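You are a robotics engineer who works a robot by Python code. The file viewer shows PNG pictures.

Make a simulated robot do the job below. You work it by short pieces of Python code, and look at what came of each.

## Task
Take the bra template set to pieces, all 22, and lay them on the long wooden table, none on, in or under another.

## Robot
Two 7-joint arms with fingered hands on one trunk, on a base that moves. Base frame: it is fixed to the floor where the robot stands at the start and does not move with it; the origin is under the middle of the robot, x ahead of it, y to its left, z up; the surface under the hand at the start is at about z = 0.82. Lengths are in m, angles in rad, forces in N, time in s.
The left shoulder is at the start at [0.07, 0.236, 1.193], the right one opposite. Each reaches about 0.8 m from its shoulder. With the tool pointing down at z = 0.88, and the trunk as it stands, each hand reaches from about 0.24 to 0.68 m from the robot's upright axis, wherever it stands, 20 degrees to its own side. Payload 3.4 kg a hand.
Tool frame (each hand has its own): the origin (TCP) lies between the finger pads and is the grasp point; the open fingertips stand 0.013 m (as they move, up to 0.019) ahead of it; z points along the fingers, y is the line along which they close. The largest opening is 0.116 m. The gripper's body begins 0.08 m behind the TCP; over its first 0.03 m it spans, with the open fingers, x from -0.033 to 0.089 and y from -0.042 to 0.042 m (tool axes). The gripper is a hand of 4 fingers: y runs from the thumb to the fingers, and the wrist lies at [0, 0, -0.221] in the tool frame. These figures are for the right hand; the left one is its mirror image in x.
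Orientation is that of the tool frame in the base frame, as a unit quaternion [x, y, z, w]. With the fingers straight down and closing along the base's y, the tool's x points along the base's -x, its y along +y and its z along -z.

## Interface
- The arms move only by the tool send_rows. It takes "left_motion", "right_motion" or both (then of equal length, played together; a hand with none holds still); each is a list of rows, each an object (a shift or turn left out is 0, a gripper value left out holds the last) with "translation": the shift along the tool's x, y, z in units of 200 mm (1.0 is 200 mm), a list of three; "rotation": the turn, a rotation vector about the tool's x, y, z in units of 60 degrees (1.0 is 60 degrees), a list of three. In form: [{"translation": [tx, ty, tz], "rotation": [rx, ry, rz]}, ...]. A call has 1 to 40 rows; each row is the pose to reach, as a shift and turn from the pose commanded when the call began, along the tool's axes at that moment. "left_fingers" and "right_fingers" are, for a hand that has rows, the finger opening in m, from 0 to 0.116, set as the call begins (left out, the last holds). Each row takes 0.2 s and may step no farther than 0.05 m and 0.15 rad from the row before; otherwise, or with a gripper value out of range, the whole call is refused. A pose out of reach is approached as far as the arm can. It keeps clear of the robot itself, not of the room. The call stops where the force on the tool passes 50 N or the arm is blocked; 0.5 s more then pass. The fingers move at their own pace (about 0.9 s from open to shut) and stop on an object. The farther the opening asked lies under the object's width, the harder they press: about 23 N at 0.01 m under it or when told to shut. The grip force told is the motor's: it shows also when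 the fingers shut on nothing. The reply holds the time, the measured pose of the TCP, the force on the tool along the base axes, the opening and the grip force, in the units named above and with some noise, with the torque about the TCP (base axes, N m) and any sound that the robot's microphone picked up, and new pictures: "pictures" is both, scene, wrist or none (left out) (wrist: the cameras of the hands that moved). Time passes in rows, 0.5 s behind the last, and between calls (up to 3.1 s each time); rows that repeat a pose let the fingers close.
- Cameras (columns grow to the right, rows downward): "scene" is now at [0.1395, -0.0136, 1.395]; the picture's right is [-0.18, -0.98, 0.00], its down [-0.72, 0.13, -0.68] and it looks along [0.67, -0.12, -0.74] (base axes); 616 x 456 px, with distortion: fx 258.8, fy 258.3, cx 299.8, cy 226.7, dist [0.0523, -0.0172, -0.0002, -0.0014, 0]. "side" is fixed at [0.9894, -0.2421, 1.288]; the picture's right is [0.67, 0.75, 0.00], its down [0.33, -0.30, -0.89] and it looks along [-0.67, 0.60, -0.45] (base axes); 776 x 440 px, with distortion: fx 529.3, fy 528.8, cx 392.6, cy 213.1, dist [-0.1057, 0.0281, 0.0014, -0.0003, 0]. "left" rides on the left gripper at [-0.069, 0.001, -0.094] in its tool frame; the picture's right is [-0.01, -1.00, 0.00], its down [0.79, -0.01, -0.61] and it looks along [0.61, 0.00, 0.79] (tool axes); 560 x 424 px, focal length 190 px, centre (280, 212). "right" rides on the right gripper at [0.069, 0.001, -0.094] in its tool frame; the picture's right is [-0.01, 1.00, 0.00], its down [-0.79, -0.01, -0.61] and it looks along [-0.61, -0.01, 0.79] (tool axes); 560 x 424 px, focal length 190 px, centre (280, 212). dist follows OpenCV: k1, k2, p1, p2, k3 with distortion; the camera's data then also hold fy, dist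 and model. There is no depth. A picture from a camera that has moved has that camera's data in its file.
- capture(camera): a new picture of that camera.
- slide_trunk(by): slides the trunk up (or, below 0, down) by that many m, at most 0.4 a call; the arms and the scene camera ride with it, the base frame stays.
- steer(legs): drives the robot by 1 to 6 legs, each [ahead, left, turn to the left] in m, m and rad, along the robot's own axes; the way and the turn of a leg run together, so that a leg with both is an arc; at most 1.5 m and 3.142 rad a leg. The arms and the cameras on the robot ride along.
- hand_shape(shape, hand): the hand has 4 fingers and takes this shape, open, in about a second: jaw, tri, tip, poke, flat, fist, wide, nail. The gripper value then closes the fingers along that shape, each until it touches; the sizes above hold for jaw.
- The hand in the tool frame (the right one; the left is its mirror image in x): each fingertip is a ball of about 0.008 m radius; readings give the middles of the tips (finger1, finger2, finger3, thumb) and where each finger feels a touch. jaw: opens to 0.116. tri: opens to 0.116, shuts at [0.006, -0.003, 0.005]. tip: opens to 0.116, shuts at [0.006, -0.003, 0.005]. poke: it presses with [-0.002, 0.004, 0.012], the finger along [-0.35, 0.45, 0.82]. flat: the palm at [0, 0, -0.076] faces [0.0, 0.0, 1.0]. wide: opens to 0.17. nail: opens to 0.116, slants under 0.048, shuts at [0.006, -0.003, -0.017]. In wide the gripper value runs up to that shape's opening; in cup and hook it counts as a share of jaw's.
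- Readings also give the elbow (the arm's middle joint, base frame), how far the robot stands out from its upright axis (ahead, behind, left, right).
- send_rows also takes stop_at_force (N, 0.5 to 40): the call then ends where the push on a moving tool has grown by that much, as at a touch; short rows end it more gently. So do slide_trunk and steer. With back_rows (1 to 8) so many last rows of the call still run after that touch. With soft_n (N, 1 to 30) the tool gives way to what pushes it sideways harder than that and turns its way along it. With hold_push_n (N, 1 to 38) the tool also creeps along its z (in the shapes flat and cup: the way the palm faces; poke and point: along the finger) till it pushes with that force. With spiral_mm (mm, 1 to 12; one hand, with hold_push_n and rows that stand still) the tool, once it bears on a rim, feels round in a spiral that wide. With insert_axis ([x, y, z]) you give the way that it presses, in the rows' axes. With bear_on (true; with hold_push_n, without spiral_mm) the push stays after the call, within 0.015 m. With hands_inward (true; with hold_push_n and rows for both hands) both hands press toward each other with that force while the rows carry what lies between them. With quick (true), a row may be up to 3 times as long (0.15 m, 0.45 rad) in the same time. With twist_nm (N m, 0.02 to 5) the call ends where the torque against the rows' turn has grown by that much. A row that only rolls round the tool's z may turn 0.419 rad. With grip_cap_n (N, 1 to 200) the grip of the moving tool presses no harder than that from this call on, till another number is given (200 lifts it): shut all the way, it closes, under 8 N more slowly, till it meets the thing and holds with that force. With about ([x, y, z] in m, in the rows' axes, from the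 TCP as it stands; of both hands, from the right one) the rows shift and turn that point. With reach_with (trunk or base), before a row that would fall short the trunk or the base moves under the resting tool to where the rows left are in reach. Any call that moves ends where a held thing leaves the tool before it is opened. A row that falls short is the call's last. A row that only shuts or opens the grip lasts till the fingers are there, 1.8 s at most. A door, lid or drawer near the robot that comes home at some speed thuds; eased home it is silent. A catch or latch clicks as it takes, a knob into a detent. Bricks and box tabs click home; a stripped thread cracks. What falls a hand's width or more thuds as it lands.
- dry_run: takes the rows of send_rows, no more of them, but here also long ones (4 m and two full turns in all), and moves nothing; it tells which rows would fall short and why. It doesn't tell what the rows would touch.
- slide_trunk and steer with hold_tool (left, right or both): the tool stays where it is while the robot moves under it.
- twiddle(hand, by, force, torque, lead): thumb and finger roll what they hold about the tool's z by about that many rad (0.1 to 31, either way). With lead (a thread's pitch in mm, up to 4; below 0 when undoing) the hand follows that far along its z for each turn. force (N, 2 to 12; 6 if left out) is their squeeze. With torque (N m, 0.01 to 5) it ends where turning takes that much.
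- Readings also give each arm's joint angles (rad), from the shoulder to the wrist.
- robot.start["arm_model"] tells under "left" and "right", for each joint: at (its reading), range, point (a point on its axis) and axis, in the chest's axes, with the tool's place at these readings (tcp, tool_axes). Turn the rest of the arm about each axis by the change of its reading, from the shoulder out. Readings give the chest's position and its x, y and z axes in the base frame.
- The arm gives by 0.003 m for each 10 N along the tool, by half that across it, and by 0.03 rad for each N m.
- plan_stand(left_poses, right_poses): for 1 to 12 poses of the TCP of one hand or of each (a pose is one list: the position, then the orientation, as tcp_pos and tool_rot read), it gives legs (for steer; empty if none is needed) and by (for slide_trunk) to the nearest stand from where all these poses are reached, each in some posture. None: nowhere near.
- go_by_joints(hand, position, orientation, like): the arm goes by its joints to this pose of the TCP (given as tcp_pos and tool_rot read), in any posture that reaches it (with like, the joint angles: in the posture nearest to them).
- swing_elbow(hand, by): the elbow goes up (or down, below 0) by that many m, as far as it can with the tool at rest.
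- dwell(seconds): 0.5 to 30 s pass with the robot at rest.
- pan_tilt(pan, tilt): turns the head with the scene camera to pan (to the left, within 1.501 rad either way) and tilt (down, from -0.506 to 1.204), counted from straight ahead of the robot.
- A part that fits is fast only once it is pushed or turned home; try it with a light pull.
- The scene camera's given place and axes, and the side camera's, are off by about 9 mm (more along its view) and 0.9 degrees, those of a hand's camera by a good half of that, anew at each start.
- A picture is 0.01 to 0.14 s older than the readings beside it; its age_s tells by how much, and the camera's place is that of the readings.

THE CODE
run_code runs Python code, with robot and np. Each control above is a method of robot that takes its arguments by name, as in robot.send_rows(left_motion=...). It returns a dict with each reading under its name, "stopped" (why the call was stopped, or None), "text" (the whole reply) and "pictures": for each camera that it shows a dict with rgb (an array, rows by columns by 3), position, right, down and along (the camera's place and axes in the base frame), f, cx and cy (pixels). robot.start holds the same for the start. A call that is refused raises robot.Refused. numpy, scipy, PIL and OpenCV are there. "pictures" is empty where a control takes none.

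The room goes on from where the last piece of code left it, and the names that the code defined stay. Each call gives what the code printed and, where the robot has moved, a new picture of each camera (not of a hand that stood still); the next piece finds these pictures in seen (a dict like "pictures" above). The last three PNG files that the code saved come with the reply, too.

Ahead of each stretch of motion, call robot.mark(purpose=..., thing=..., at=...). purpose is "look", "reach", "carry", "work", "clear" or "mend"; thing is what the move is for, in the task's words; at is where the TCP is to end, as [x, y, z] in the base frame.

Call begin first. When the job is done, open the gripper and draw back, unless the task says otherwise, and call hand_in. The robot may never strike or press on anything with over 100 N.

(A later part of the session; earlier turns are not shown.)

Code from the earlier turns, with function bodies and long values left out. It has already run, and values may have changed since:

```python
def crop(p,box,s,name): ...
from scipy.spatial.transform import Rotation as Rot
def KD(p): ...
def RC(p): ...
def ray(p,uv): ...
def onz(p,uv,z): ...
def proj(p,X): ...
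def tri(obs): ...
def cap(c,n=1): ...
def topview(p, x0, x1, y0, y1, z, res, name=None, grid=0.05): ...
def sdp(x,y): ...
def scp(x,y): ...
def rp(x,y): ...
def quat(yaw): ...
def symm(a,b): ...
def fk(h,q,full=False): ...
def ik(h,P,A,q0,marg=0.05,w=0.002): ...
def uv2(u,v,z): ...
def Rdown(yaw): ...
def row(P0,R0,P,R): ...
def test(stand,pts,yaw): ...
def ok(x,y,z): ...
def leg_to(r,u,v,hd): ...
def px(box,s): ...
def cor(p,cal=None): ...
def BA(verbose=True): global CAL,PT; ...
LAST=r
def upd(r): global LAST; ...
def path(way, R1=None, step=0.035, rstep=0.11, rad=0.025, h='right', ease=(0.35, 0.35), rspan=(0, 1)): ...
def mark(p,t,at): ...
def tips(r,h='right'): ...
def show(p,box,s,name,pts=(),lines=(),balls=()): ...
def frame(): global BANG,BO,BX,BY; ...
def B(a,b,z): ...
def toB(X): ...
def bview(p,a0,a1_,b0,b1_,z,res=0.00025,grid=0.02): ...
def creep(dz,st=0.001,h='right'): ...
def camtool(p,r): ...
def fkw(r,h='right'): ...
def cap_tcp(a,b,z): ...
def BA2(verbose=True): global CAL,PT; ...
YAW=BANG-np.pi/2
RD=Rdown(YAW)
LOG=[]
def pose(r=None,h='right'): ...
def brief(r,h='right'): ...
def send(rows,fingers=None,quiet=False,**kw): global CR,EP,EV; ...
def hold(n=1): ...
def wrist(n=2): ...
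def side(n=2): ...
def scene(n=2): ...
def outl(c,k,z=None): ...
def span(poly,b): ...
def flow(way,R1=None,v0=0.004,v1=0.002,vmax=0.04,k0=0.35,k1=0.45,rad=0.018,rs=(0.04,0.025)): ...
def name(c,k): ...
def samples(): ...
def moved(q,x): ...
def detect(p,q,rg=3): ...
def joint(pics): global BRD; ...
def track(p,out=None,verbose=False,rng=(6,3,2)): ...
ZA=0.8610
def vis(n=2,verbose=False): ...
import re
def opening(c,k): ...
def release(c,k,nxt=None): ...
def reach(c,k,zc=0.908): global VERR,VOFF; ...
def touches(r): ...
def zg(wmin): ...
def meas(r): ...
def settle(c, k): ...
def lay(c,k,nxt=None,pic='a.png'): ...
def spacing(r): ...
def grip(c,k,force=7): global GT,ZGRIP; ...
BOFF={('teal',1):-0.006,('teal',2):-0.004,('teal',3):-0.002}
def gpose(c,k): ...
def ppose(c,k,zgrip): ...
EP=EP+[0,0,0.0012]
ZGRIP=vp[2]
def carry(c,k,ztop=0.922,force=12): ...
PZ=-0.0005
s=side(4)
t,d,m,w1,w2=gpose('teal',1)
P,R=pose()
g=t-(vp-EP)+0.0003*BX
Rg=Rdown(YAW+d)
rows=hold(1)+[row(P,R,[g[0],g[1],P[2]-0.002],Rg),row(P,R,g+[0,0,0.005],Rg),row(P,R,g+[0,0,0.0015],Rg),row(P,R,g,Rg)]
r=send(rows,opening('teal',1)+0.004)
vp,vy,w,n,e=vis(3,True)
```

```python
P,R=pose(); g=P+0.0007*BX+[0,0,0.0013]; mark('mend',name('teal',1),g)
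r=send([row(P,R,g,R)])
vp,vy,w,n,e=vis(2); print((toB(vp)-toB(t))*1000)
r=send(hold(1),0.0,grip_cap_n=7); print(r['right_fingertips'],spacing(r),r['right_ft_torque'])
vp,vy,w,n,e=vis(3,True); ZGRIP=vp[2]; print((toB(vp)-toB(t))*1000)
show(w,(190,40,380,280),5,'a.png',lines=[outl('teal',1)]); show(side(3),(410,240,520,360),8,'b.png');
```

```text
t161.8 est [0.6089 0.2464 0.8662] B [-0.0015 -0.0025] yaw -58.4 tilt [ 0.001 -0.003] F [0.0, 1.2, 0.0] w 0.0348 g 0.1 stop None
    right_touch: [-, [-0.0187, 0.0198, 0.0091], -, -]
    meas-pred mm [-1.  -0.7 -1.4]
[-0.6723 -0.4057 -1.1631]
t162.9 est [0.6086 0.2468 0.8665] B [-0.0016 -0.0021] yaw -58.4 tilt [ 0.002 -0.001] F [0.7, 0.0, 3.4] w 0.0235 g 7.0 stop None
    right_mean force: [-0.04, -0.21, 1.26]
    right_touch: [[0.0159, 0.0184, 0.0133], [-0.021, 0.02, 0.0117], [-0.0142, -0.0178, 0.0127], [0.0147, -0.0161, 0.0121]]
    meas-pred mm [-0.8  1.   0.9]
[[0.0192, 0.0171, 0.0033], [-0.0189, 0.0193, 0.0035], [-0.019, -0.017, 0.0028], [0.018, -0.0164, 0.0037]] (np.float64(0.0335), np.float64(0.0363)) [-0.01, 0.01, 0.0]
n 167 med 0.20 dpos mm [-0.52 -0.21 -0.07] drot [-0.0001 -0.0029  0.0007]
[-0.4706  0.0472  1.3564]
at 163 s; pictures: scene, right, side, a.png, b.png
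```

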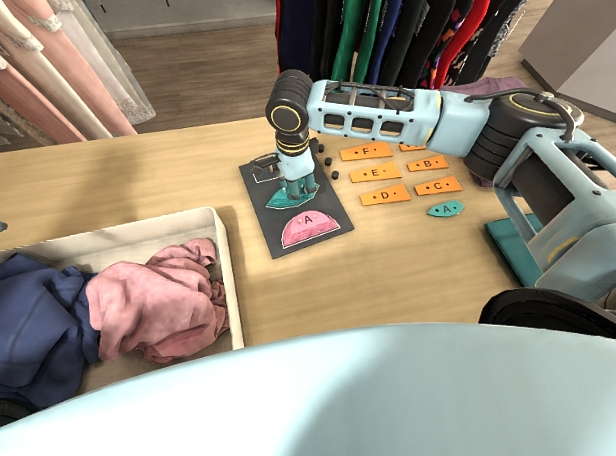

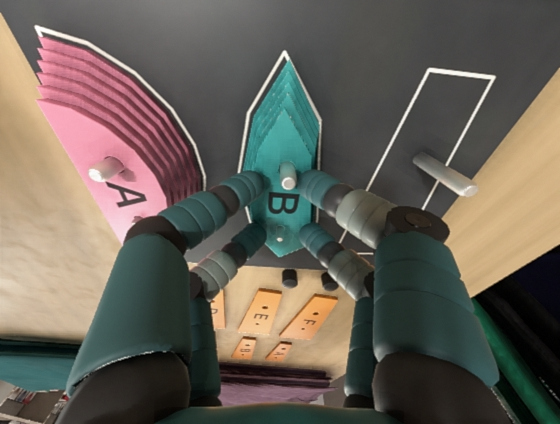

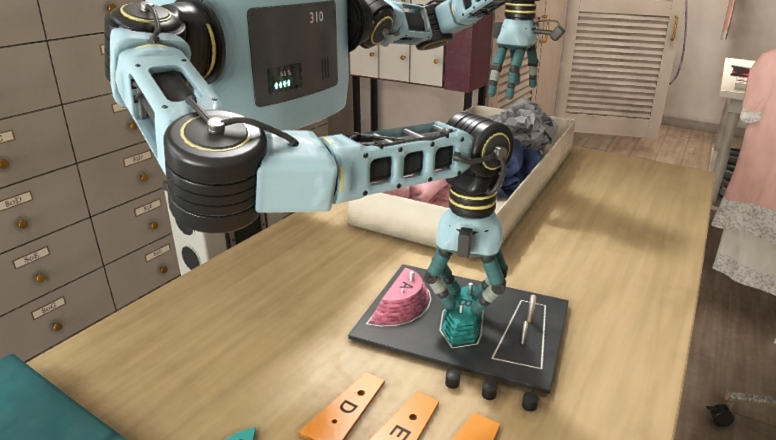

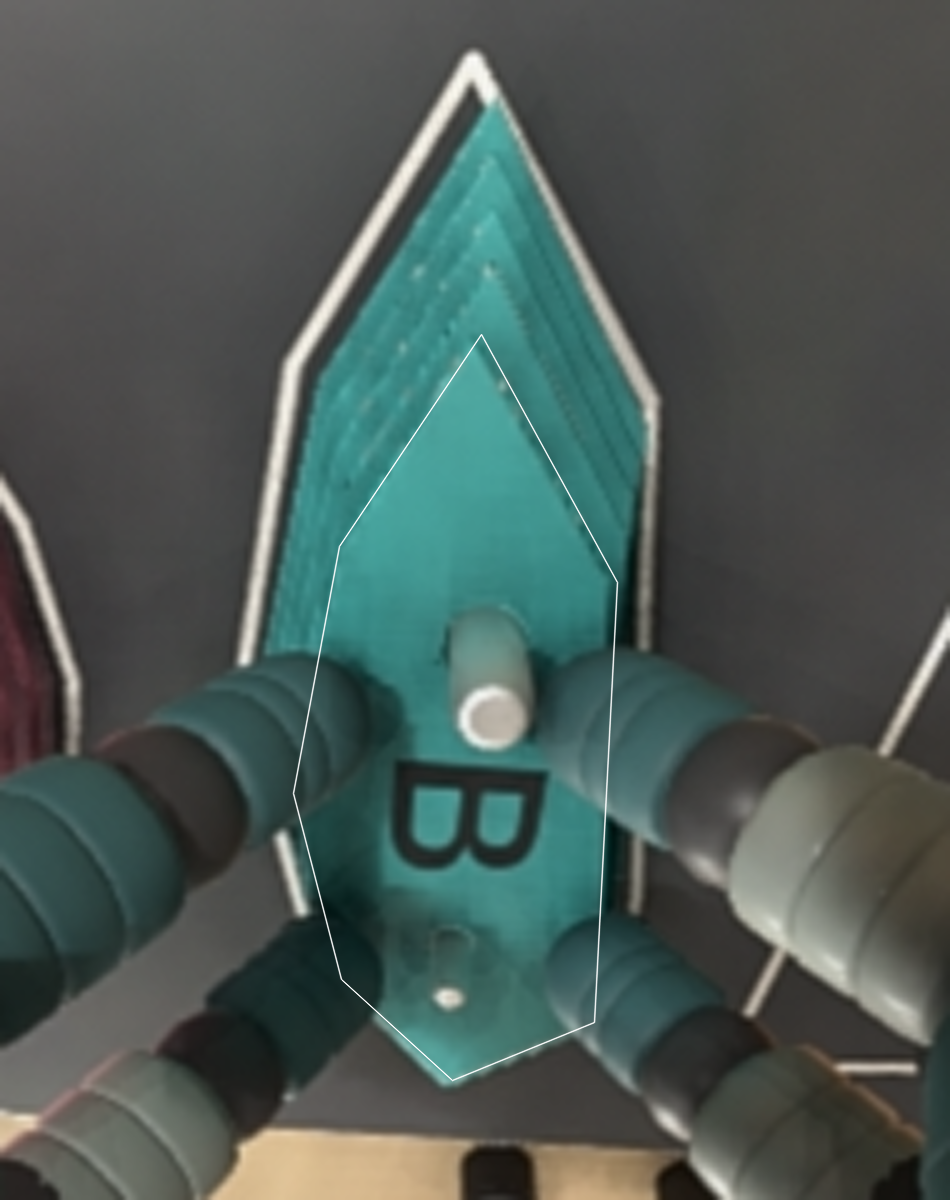

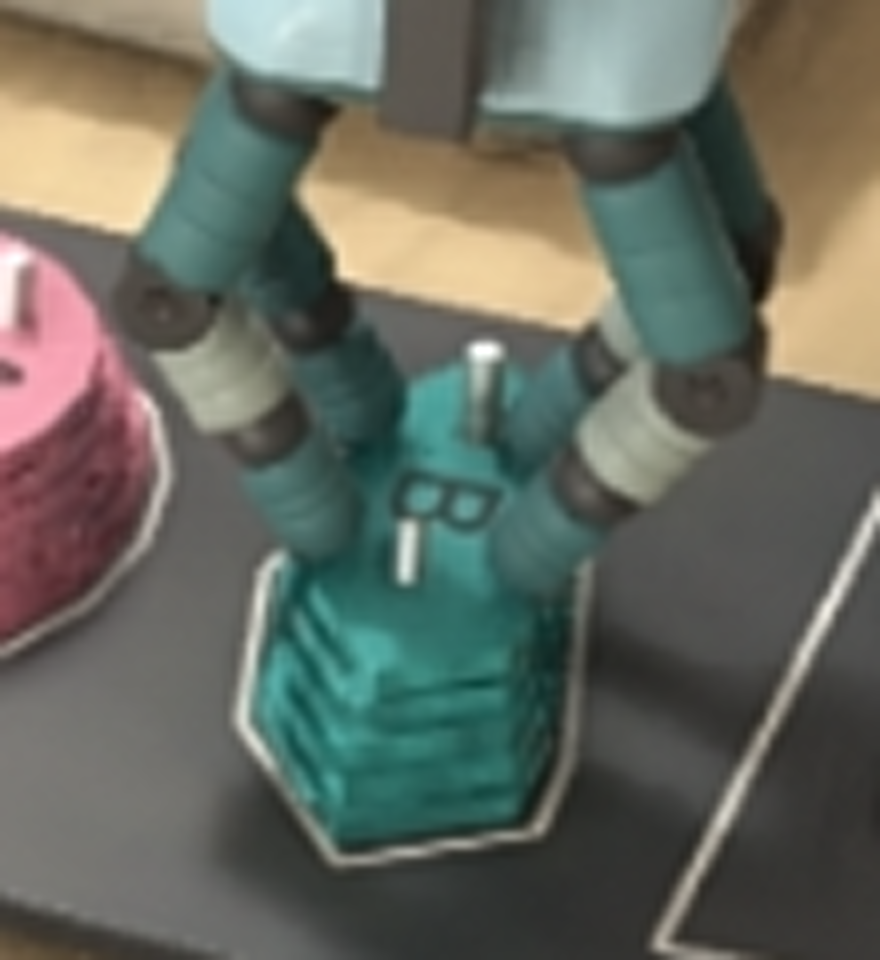

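```python
mark('carry',name('teal',1),ppose('teal',1,ZGRIP)[0])
r=send(creep(0.008,0.001)+creep(0.008,0.008)*2); print(r['right_fingertips'],spacing(r),r['right_ft_torque'])
vp2,vy,w,n,e=vis(2,True); print((toB(vp2)-toB(t))*1000)
show(w,(190,40,380,280),5,'a.png'); show(side(3),(410,240,520,360),8,'b.png');
```

```text
t164.9 est [0.6109 0.2462 0.872 ] B [ 0.0003 -0.0036] yaw -58.7 tilt [ 0.002 -0.005] F [0.6, -1.9, 0.9] w 0.0082 g 6.9 stop stopped in row 8 (right hand): the held thing left the tool; the commanded pose is now the measured one
    right_touch: [[0.0238, 0.0059, 0.0035], -, [-0.0181, -0.0031, 0.005], [0.022, 0.0012, 0.0017]]
    meas-pred mm [ 2.3 -0.6 -2.5]
[[0.0184, 0.0101, 0.0032], [-0.0191, 0.0071, 0.0013], [-0.0188, -0.0082, 0.0014], [0.018, -0.0057, 0.0024]] (np.float64(0.0158), np.float64(0.015300000000000001)) [-0.03, -0.02, -0.14]
n 183 med 0.22 dpos mm [-0.98 -0.76 -0.61] drot [ 0.0003 -0.001   0.0016]
[ 0.6126 -1.6427  6.2227]
at 165 s; pictures: scene, right, side, a.png, b.png
```

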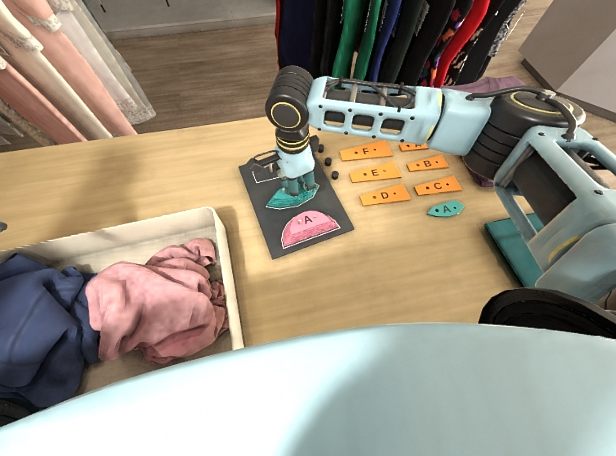

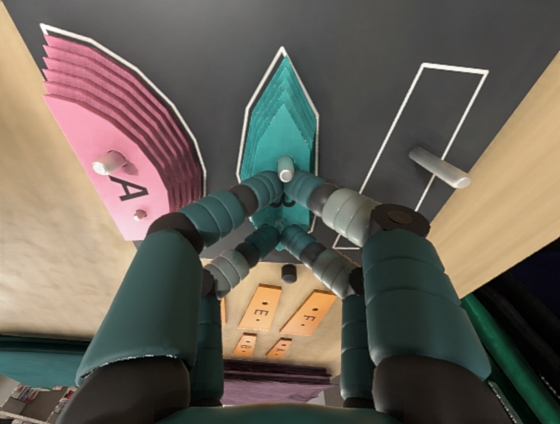

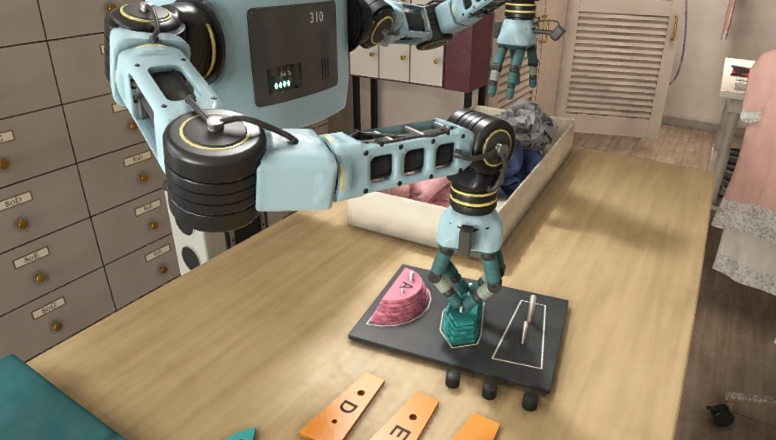

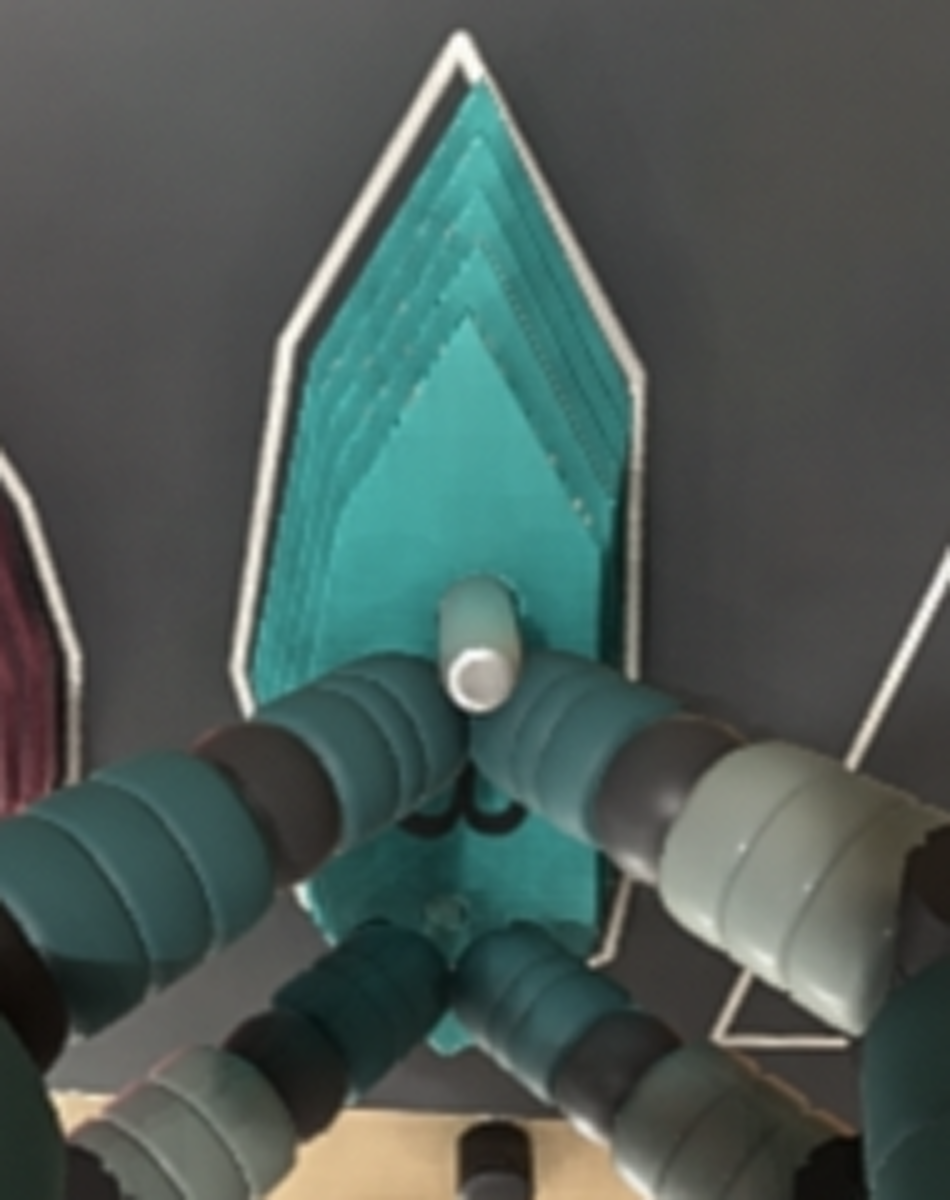

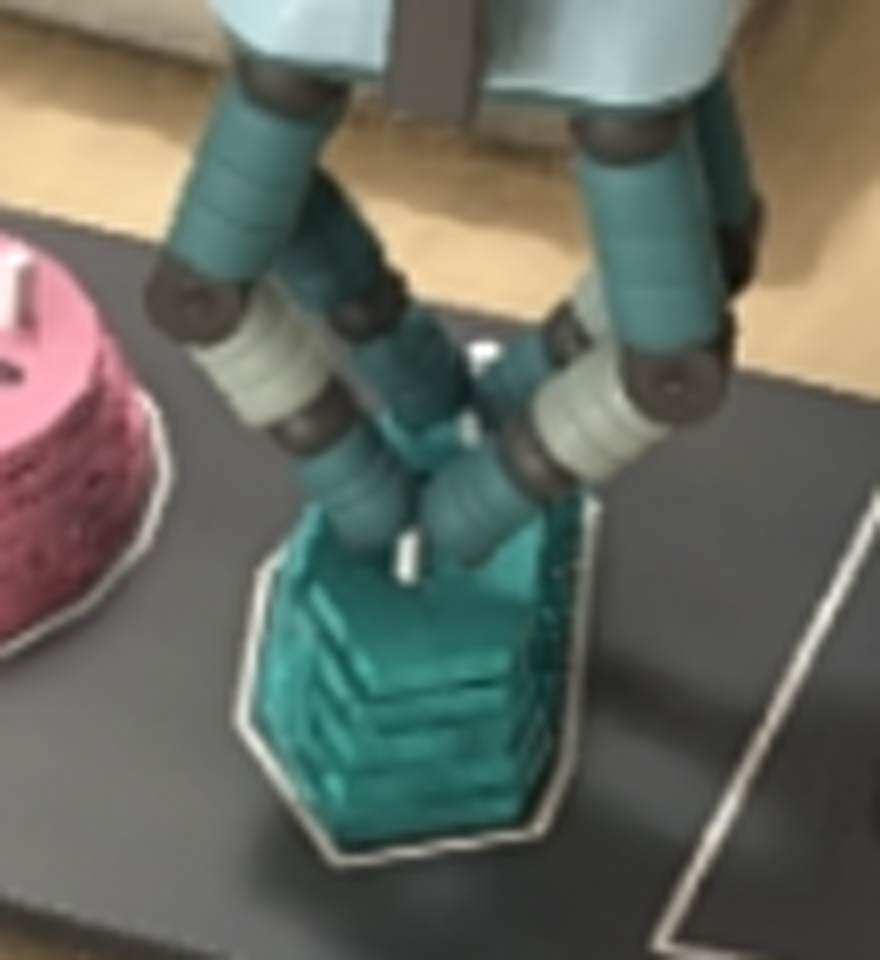

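```python
MODE={}
_gpose=gpose
def gpose(c,k):
    t,d,m,w1,w2=_gpose(c,k)
    if MODE.get((c,k),'nail')=='pad': t=t.copy(); t[2]=ZA-0.005*k+ZPAD
    return t,d,m,w1,w2
ZPAD=0.0058
def opening(c,k): return max(gpose(c,k)[3:])+(0.007 if MODE.get((c,k),'nail')=='pad' else -0.004)
for k in (1,2,3,4): MODE[('teal',k)]='pad'
BOFF={}
t,d,m,w1,w2=gpose('teal',1); print(np.degrees(d),m,w1,w2,t)
CR=Rot.from_quat(LAST['right_tool_rot'])
vp,vy,w,n,e=vis(3); P,R=pose(); g=P+(t-vp)-0.0005*BX; mark('mend',name('teal',1),g); Rg=Rdown(YAW+d)
rows=hold(2)+[row(P,R,[g[0],g[1],P[2]-0.003],Rg),row(P,R,g+[0,0,0.003],Rg),row(P,R,g,Rg),row(P,R,g,Rg)]
r=send(rows,opening('teal',1))
vp,vy,w,n,e=vis(3,True); VERR=vp-t; print((toB(vp)-toB(t))*1000,np.degrees(vy-YAW-d),(vp-EP)*1000,r['right_fingertips'])
show(w,(190,40,380,280),4,'a.png',lines=[outl('teal',1)]);
```

```text
5.5 -0.001018956992684809 0.03259562989080295 0.03658235075465113 [0.6082 0.2488 0.8618]
t166.9 est [0.6066 0.2492 0.8611] B [-0.0023  0.001 ] yaw -59.0 tilt [-0.002  0.005] F [0.1, 0.1, 0.0] w 0.0433 g 0.0 stop None
    meas-pred mm [-2.6  0.4 -1. ]
n 161 med 0.16 dpos mm [-0.83  0.27 -1.26] drot [ 0.0002 -0.0049  0.0021]
[-0.8833  1.5753 -1.1098] 0.37065899096900745 [ 0.163   0.6475 -0.4041] [[0.0191, 0.03, 0.0041], [-0.0184, 0.0305, 0.0052], [-0.0193, -0.031, 0.0044], [0.0189, -0.0304, 0.0051]]
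at 167 s; pictures: scene, right, side, a.png
```

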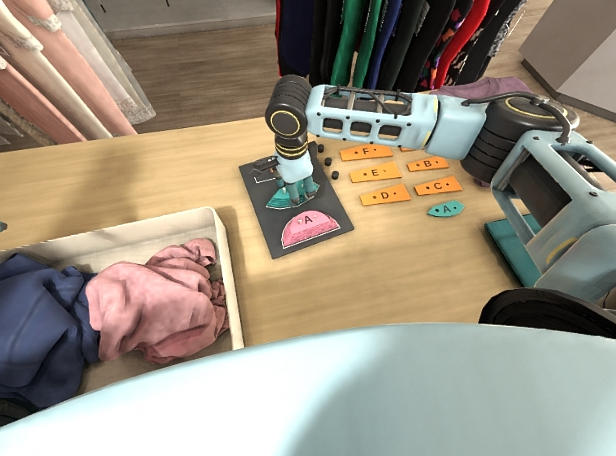

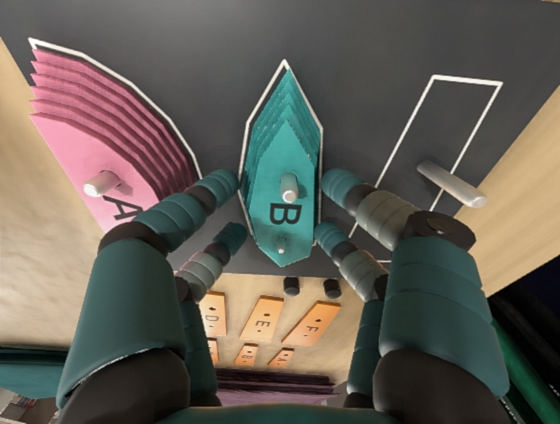

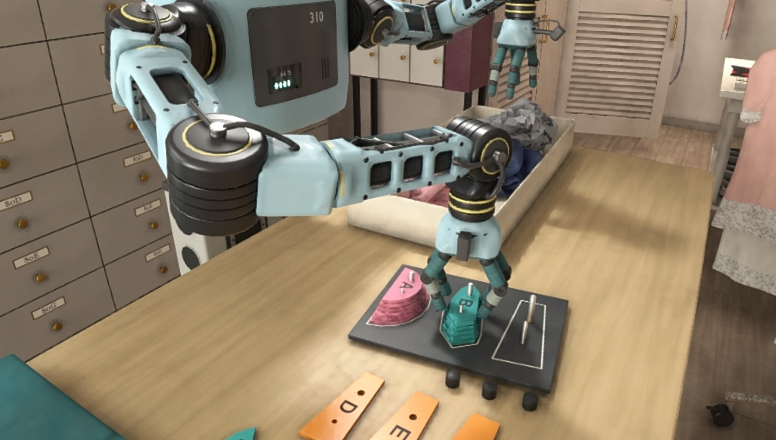

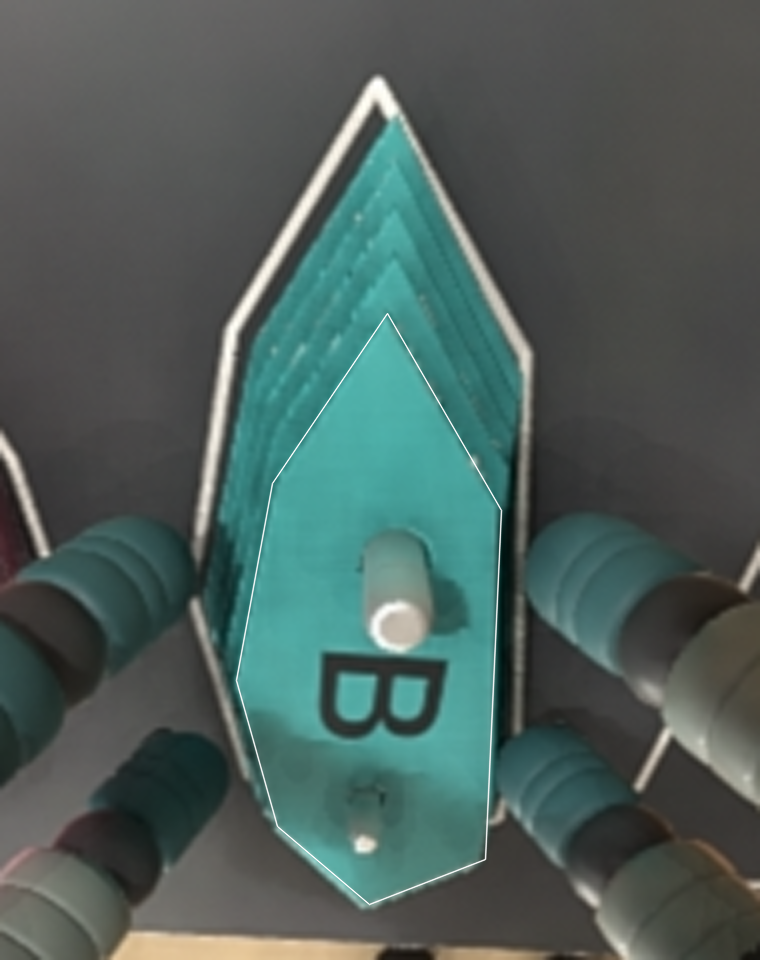

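```python
P,R=pose(); g=P+0.0011*BX-0.001*BY+[0,0,0.001]; mark('mend',name('teal',1),g)
r=send([row(P,R,g,R)]*2)
r=send(hold(1),0.0,grip_cap_n=7); print(r['right_fingertips'],spacing(r),r['right_ft_torque'])
vp,vy,w,n,e=vis(3,True); ZGRIP=vp[2]; print((toB(vp)-toB(t))*1000)
show(w,(190,40,380,280),5,'a.png',lines=[outl('teal',1)]); show(side(3),(410,240,520,360),8,'b.png');
```

```text
t167.6 est [0.6079 0.2485 0.862 ] B [-0.0014 -0.0002] yaw -59.1 tilt [-0.002  0.004] F [-0.3, 0.0, -0.7] w 0.0433 g 0.1 stop None
    meas-pred mm [-0.2 -0.4 -0.1]
t168.8 est [0.6079 0.2485 0.8622] B [-0.0014 -0.0002] yaw -59.1 tilt [0.    0.004] F [-0.7, -0.2, 1.0] w 0.0299 g 6.6 stop None
    right_mean force: [-0.22, -0.12, 0.33]
    right_touch: [[0.018, 0.0169, 0.0057], [-0.0193, 0.0194, 0.0071], [-0.0187, -0.0194, 0.0055], [0.0173, -0.0167, 0.0062]]
    meas-pred mm [ 0.  -0.1  0.5]
[[0.0185, 0.0225, 0.0041], [-0.0188, 0.0251, 0.0049], [-0.0191, -0.0236, 0.0052], [0.0193, -0.0206, 0.0038]] (np.float64(0.0431), np.float64(0.0487)) [0.0, 0.0, 0.03]
n 152 med 0.18 dpos mm [-0.18 -0.02 -1.44] drot [-0.0005 -0.0044  0.0003]
[ 0.3427 -0.136  -0.1579]
at 169 s; pictures: scene, right, side, a.png, b.png
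```

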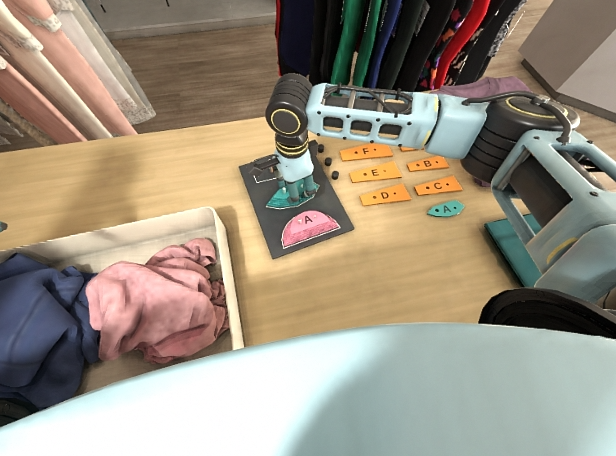

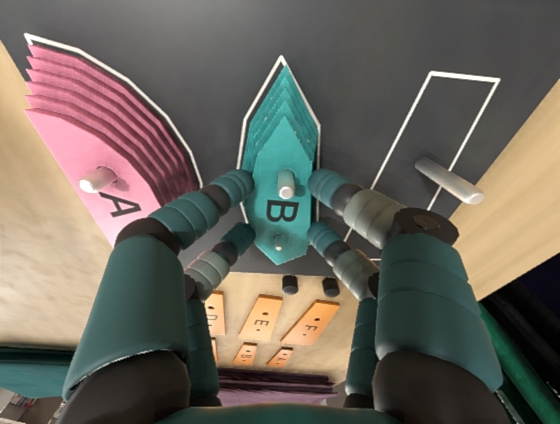

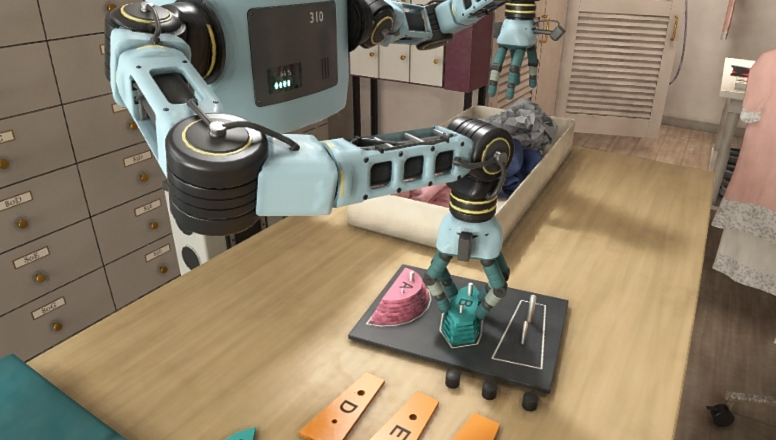

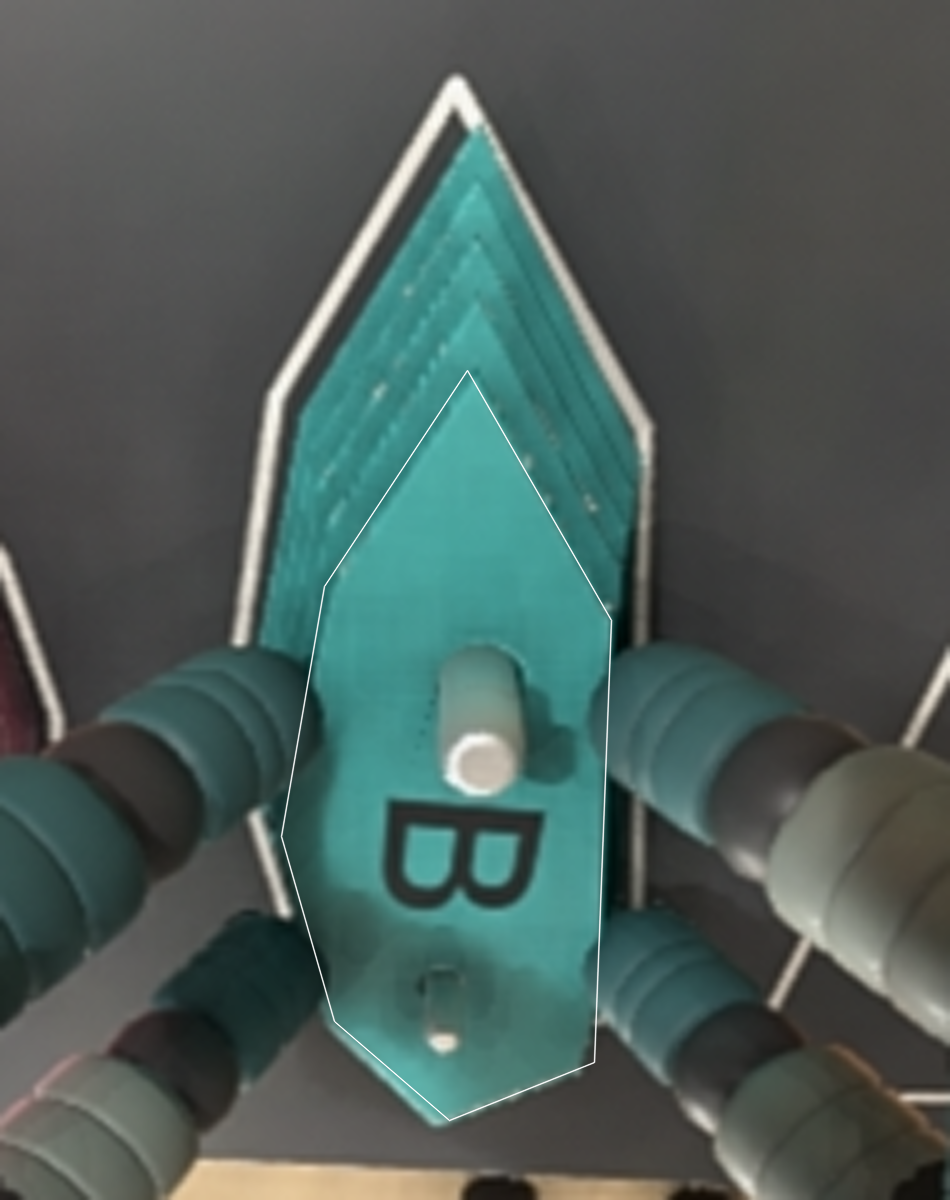

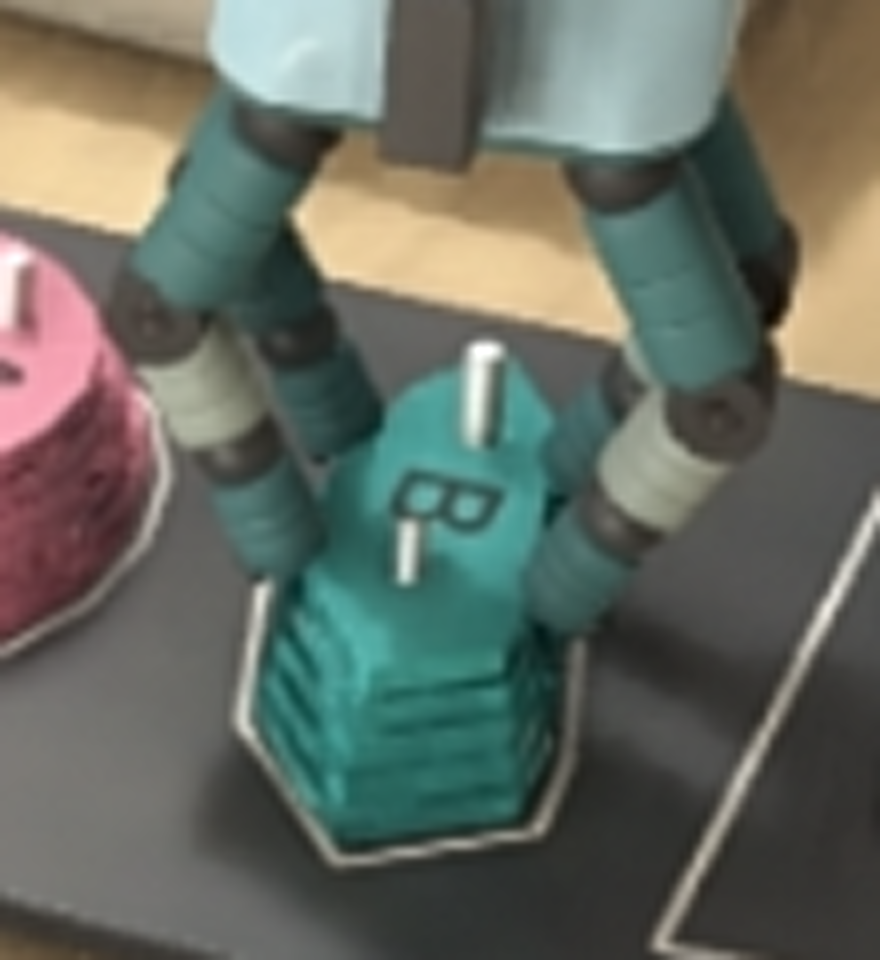

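```python
mark('carry',name('teal',1),ppose('teal',1,ZGRIP)[0])
r=send(flow([[EP[0],EP[1],0.898]],v0=0.0015,k0=0.3,v1=0.008)); print(r['right_fingertips'],spacing(r),r['right_ft_torque'])
w=wrist(2); show(w,(190,40,380,280),5,'a.png'); show(side(3),(410,220,520,360),7,'b.png');
```

```text
t171.0 est [0.6081 0.2487 0.8979] B [-0.0012 -0.0001] yaw -59.2 tilt [-0.002  0.005] F [0.2, 0.0, -0.4] w 0.0299 g 7.1 stop None
    right_touch: [[0.0173, 0.0167, 0.0074], [-0.0191, 0.0196, 0.0068], [-0.018, -0.0182, 0.0055], [0.0172, -0.0158, 0.0056]]
    meas-pred mm [ 0.4  0.5 -0.3]
[[0.0185, 0.0225, 0.0041], [-0.0186, 0.0239, 0.005], [-0.0191, -0.0236, 0.0052], [0.0193, -0.0206, 0.0038]] (np.float64(0.0431), np.float64(0.0475)) [0.0, 0.02, 0.02]
at 171 s; pictures: scene, right, side, a.png, b.png
```

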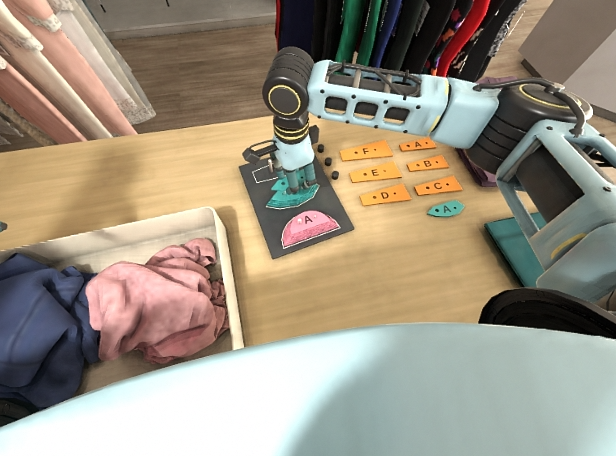

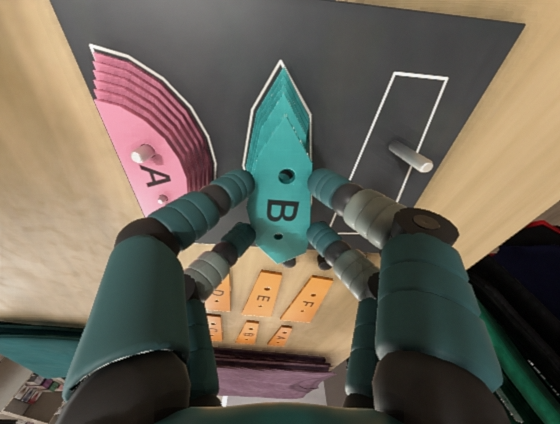

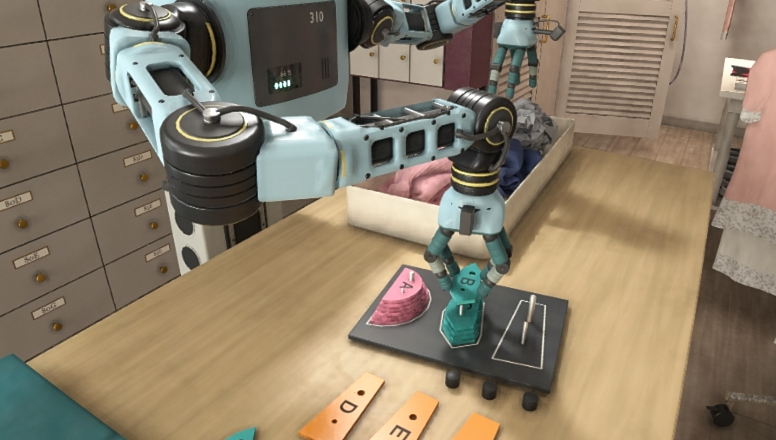

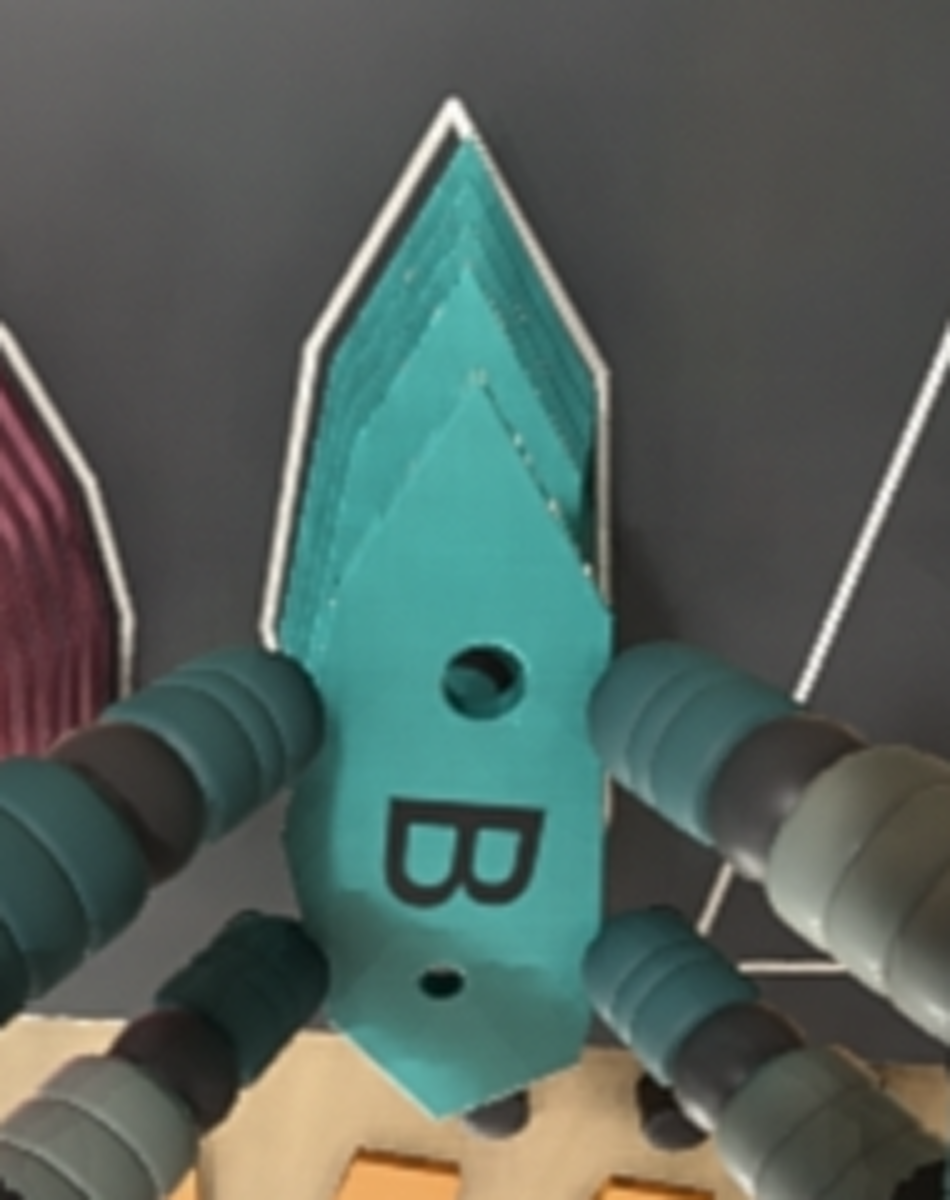

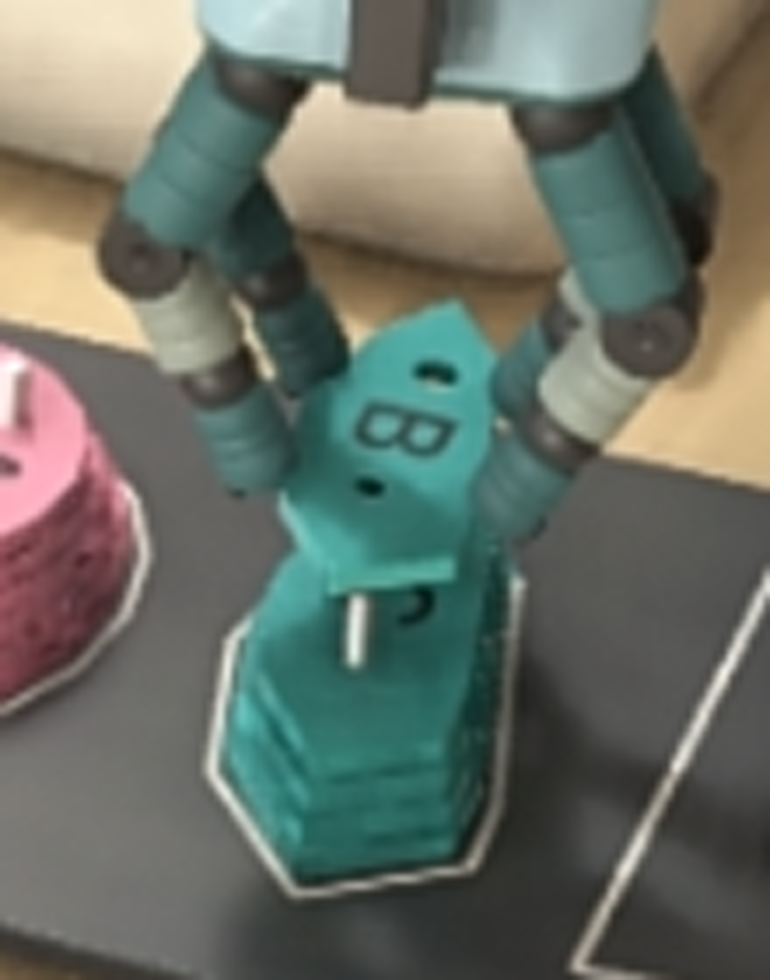

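```python
_send=send
def send(rows,fingers=None,quiet=False,**kw):
    global CR
    r=_send(rows,fingers,quiet,**kw); Rm=Rot.from_quat(r['right_tool_rot'])
    if r['stopped']: CR=Rm
    elif np.linalg.norm(r['right_ft_force'])<2: CR=CR*Rot.from_rotvec(0.6*(CR.inv()*Rm).as_rotvec())
    return r
CR=Rot.from_quat(LAST['right_tool_rot'])
_ppose=ppose
def ppose(c,k,zgrip):
    t,Rp=_ppose(c,k,zgrip)
    if MODE.get((c,k),'nail')=='pad': t[2]=0.8355
    return t,Rp
def opening(c,k): return max(gpose(c,k)[3:])+(0.005 if MODE.get((c,k),'nail')=='pad' else -0.004)
t,Rp=ppose('teal',1,ZGRIP); mark('carry',name('teal',1),t); P,R=pose()
rows=flow([[P[0],P[1],0.91],[t[0],t[1],0.88],t],Rp,v0=0.008,k0=0.4,v1=0.002,k1=0.5,rad=0.018,rs=(0.01,0.025)); dr=robot.dry_run(right_motion=rows)['text']; assert 'short' not in dr,dr
r=send(rows); print(t)
w=wrist(2); show(w,(100,40,460,300),3,'a.png');
```

```text
t173.0 est [0.5773 0.0916 0.8974] B [-0.0961 -0.129 ] yaw -63.3 tilt [0.003 0.005] F [-0.5, 0.2, -0.7] w 0.0073 g 0.1 stop stopped in row 9 (right hand): the held thing left the tool; the commanded pose is now the measured one
    meas-pred mm [ 48.2 218.8  61.9]
[ 0.529  -0.1272  0.8355]
at 173 s; pictures: scene, right, side, a.png
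```

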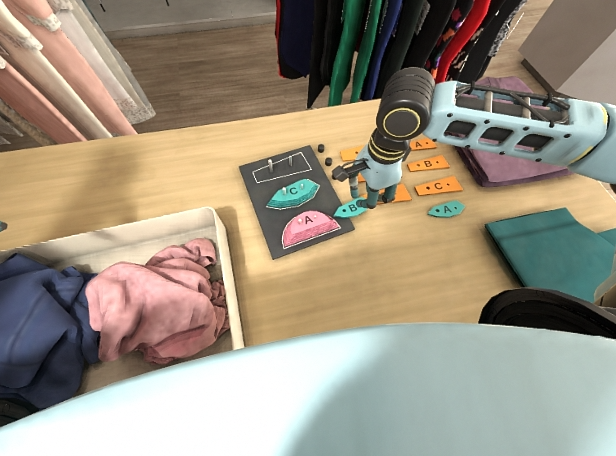

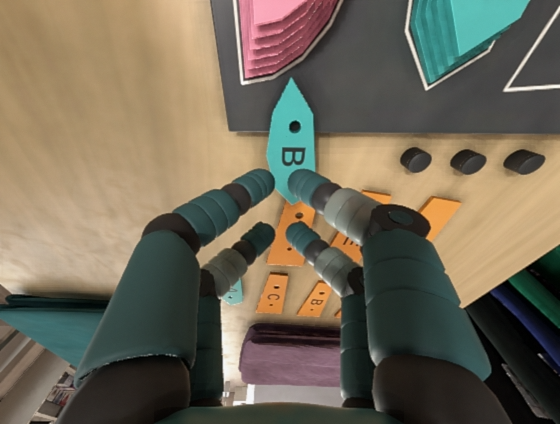

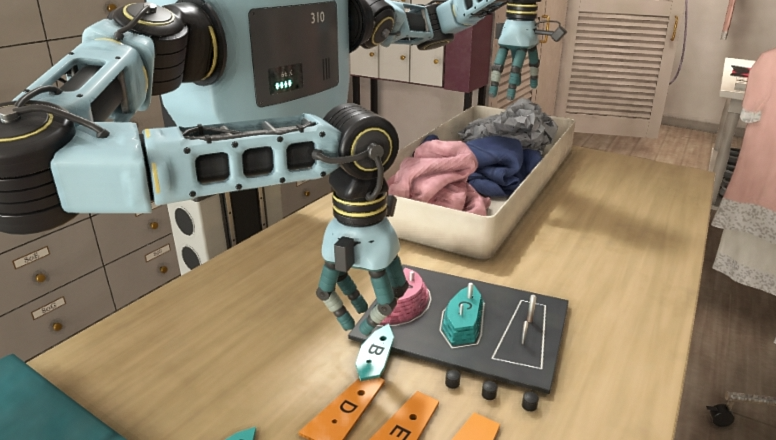

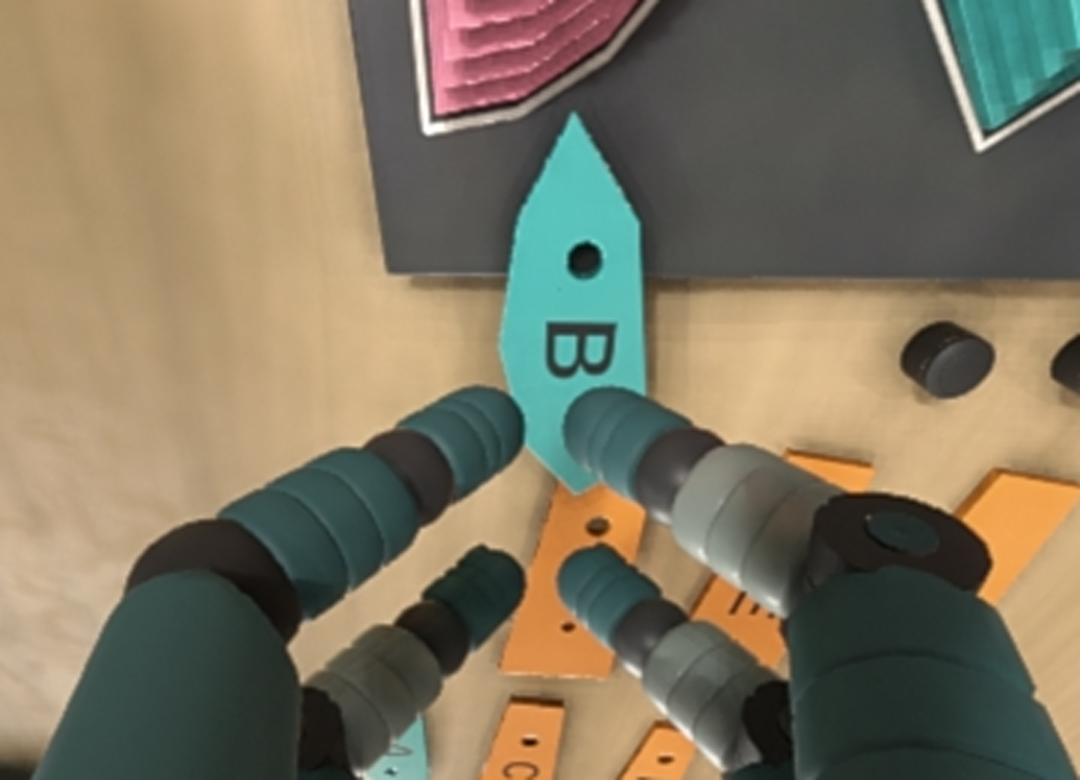

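```python
w=wrist(4); s=side(5); sc=scene(5); wB=w
q,x,e=track(w,None,True); w['position']=w['position']+x[:3]
show(w,(230,60,350,240),7,'a.png'); show(s,(330,300,430,410),9,'b.png'); show(sc,(315,175,395,235),12,'c.png');
print(LAST['right_width'],LAST['right_fingertips'])
```

```text
n 117 med 0.17 dpos mm [-0.3   0.46 -1.37] drot [ 0.0007 -0.0005 -0.0019]
0.0073 [[0.0185, 0.0127, 0.0039], [-0.0187, 0.0126, 0.0047], [-0.0182, -0.0116, 0.0035], [0.0192, -0.0116, 0.0046]]
at 173 s; pictures: a.png, b.png, c.png
```

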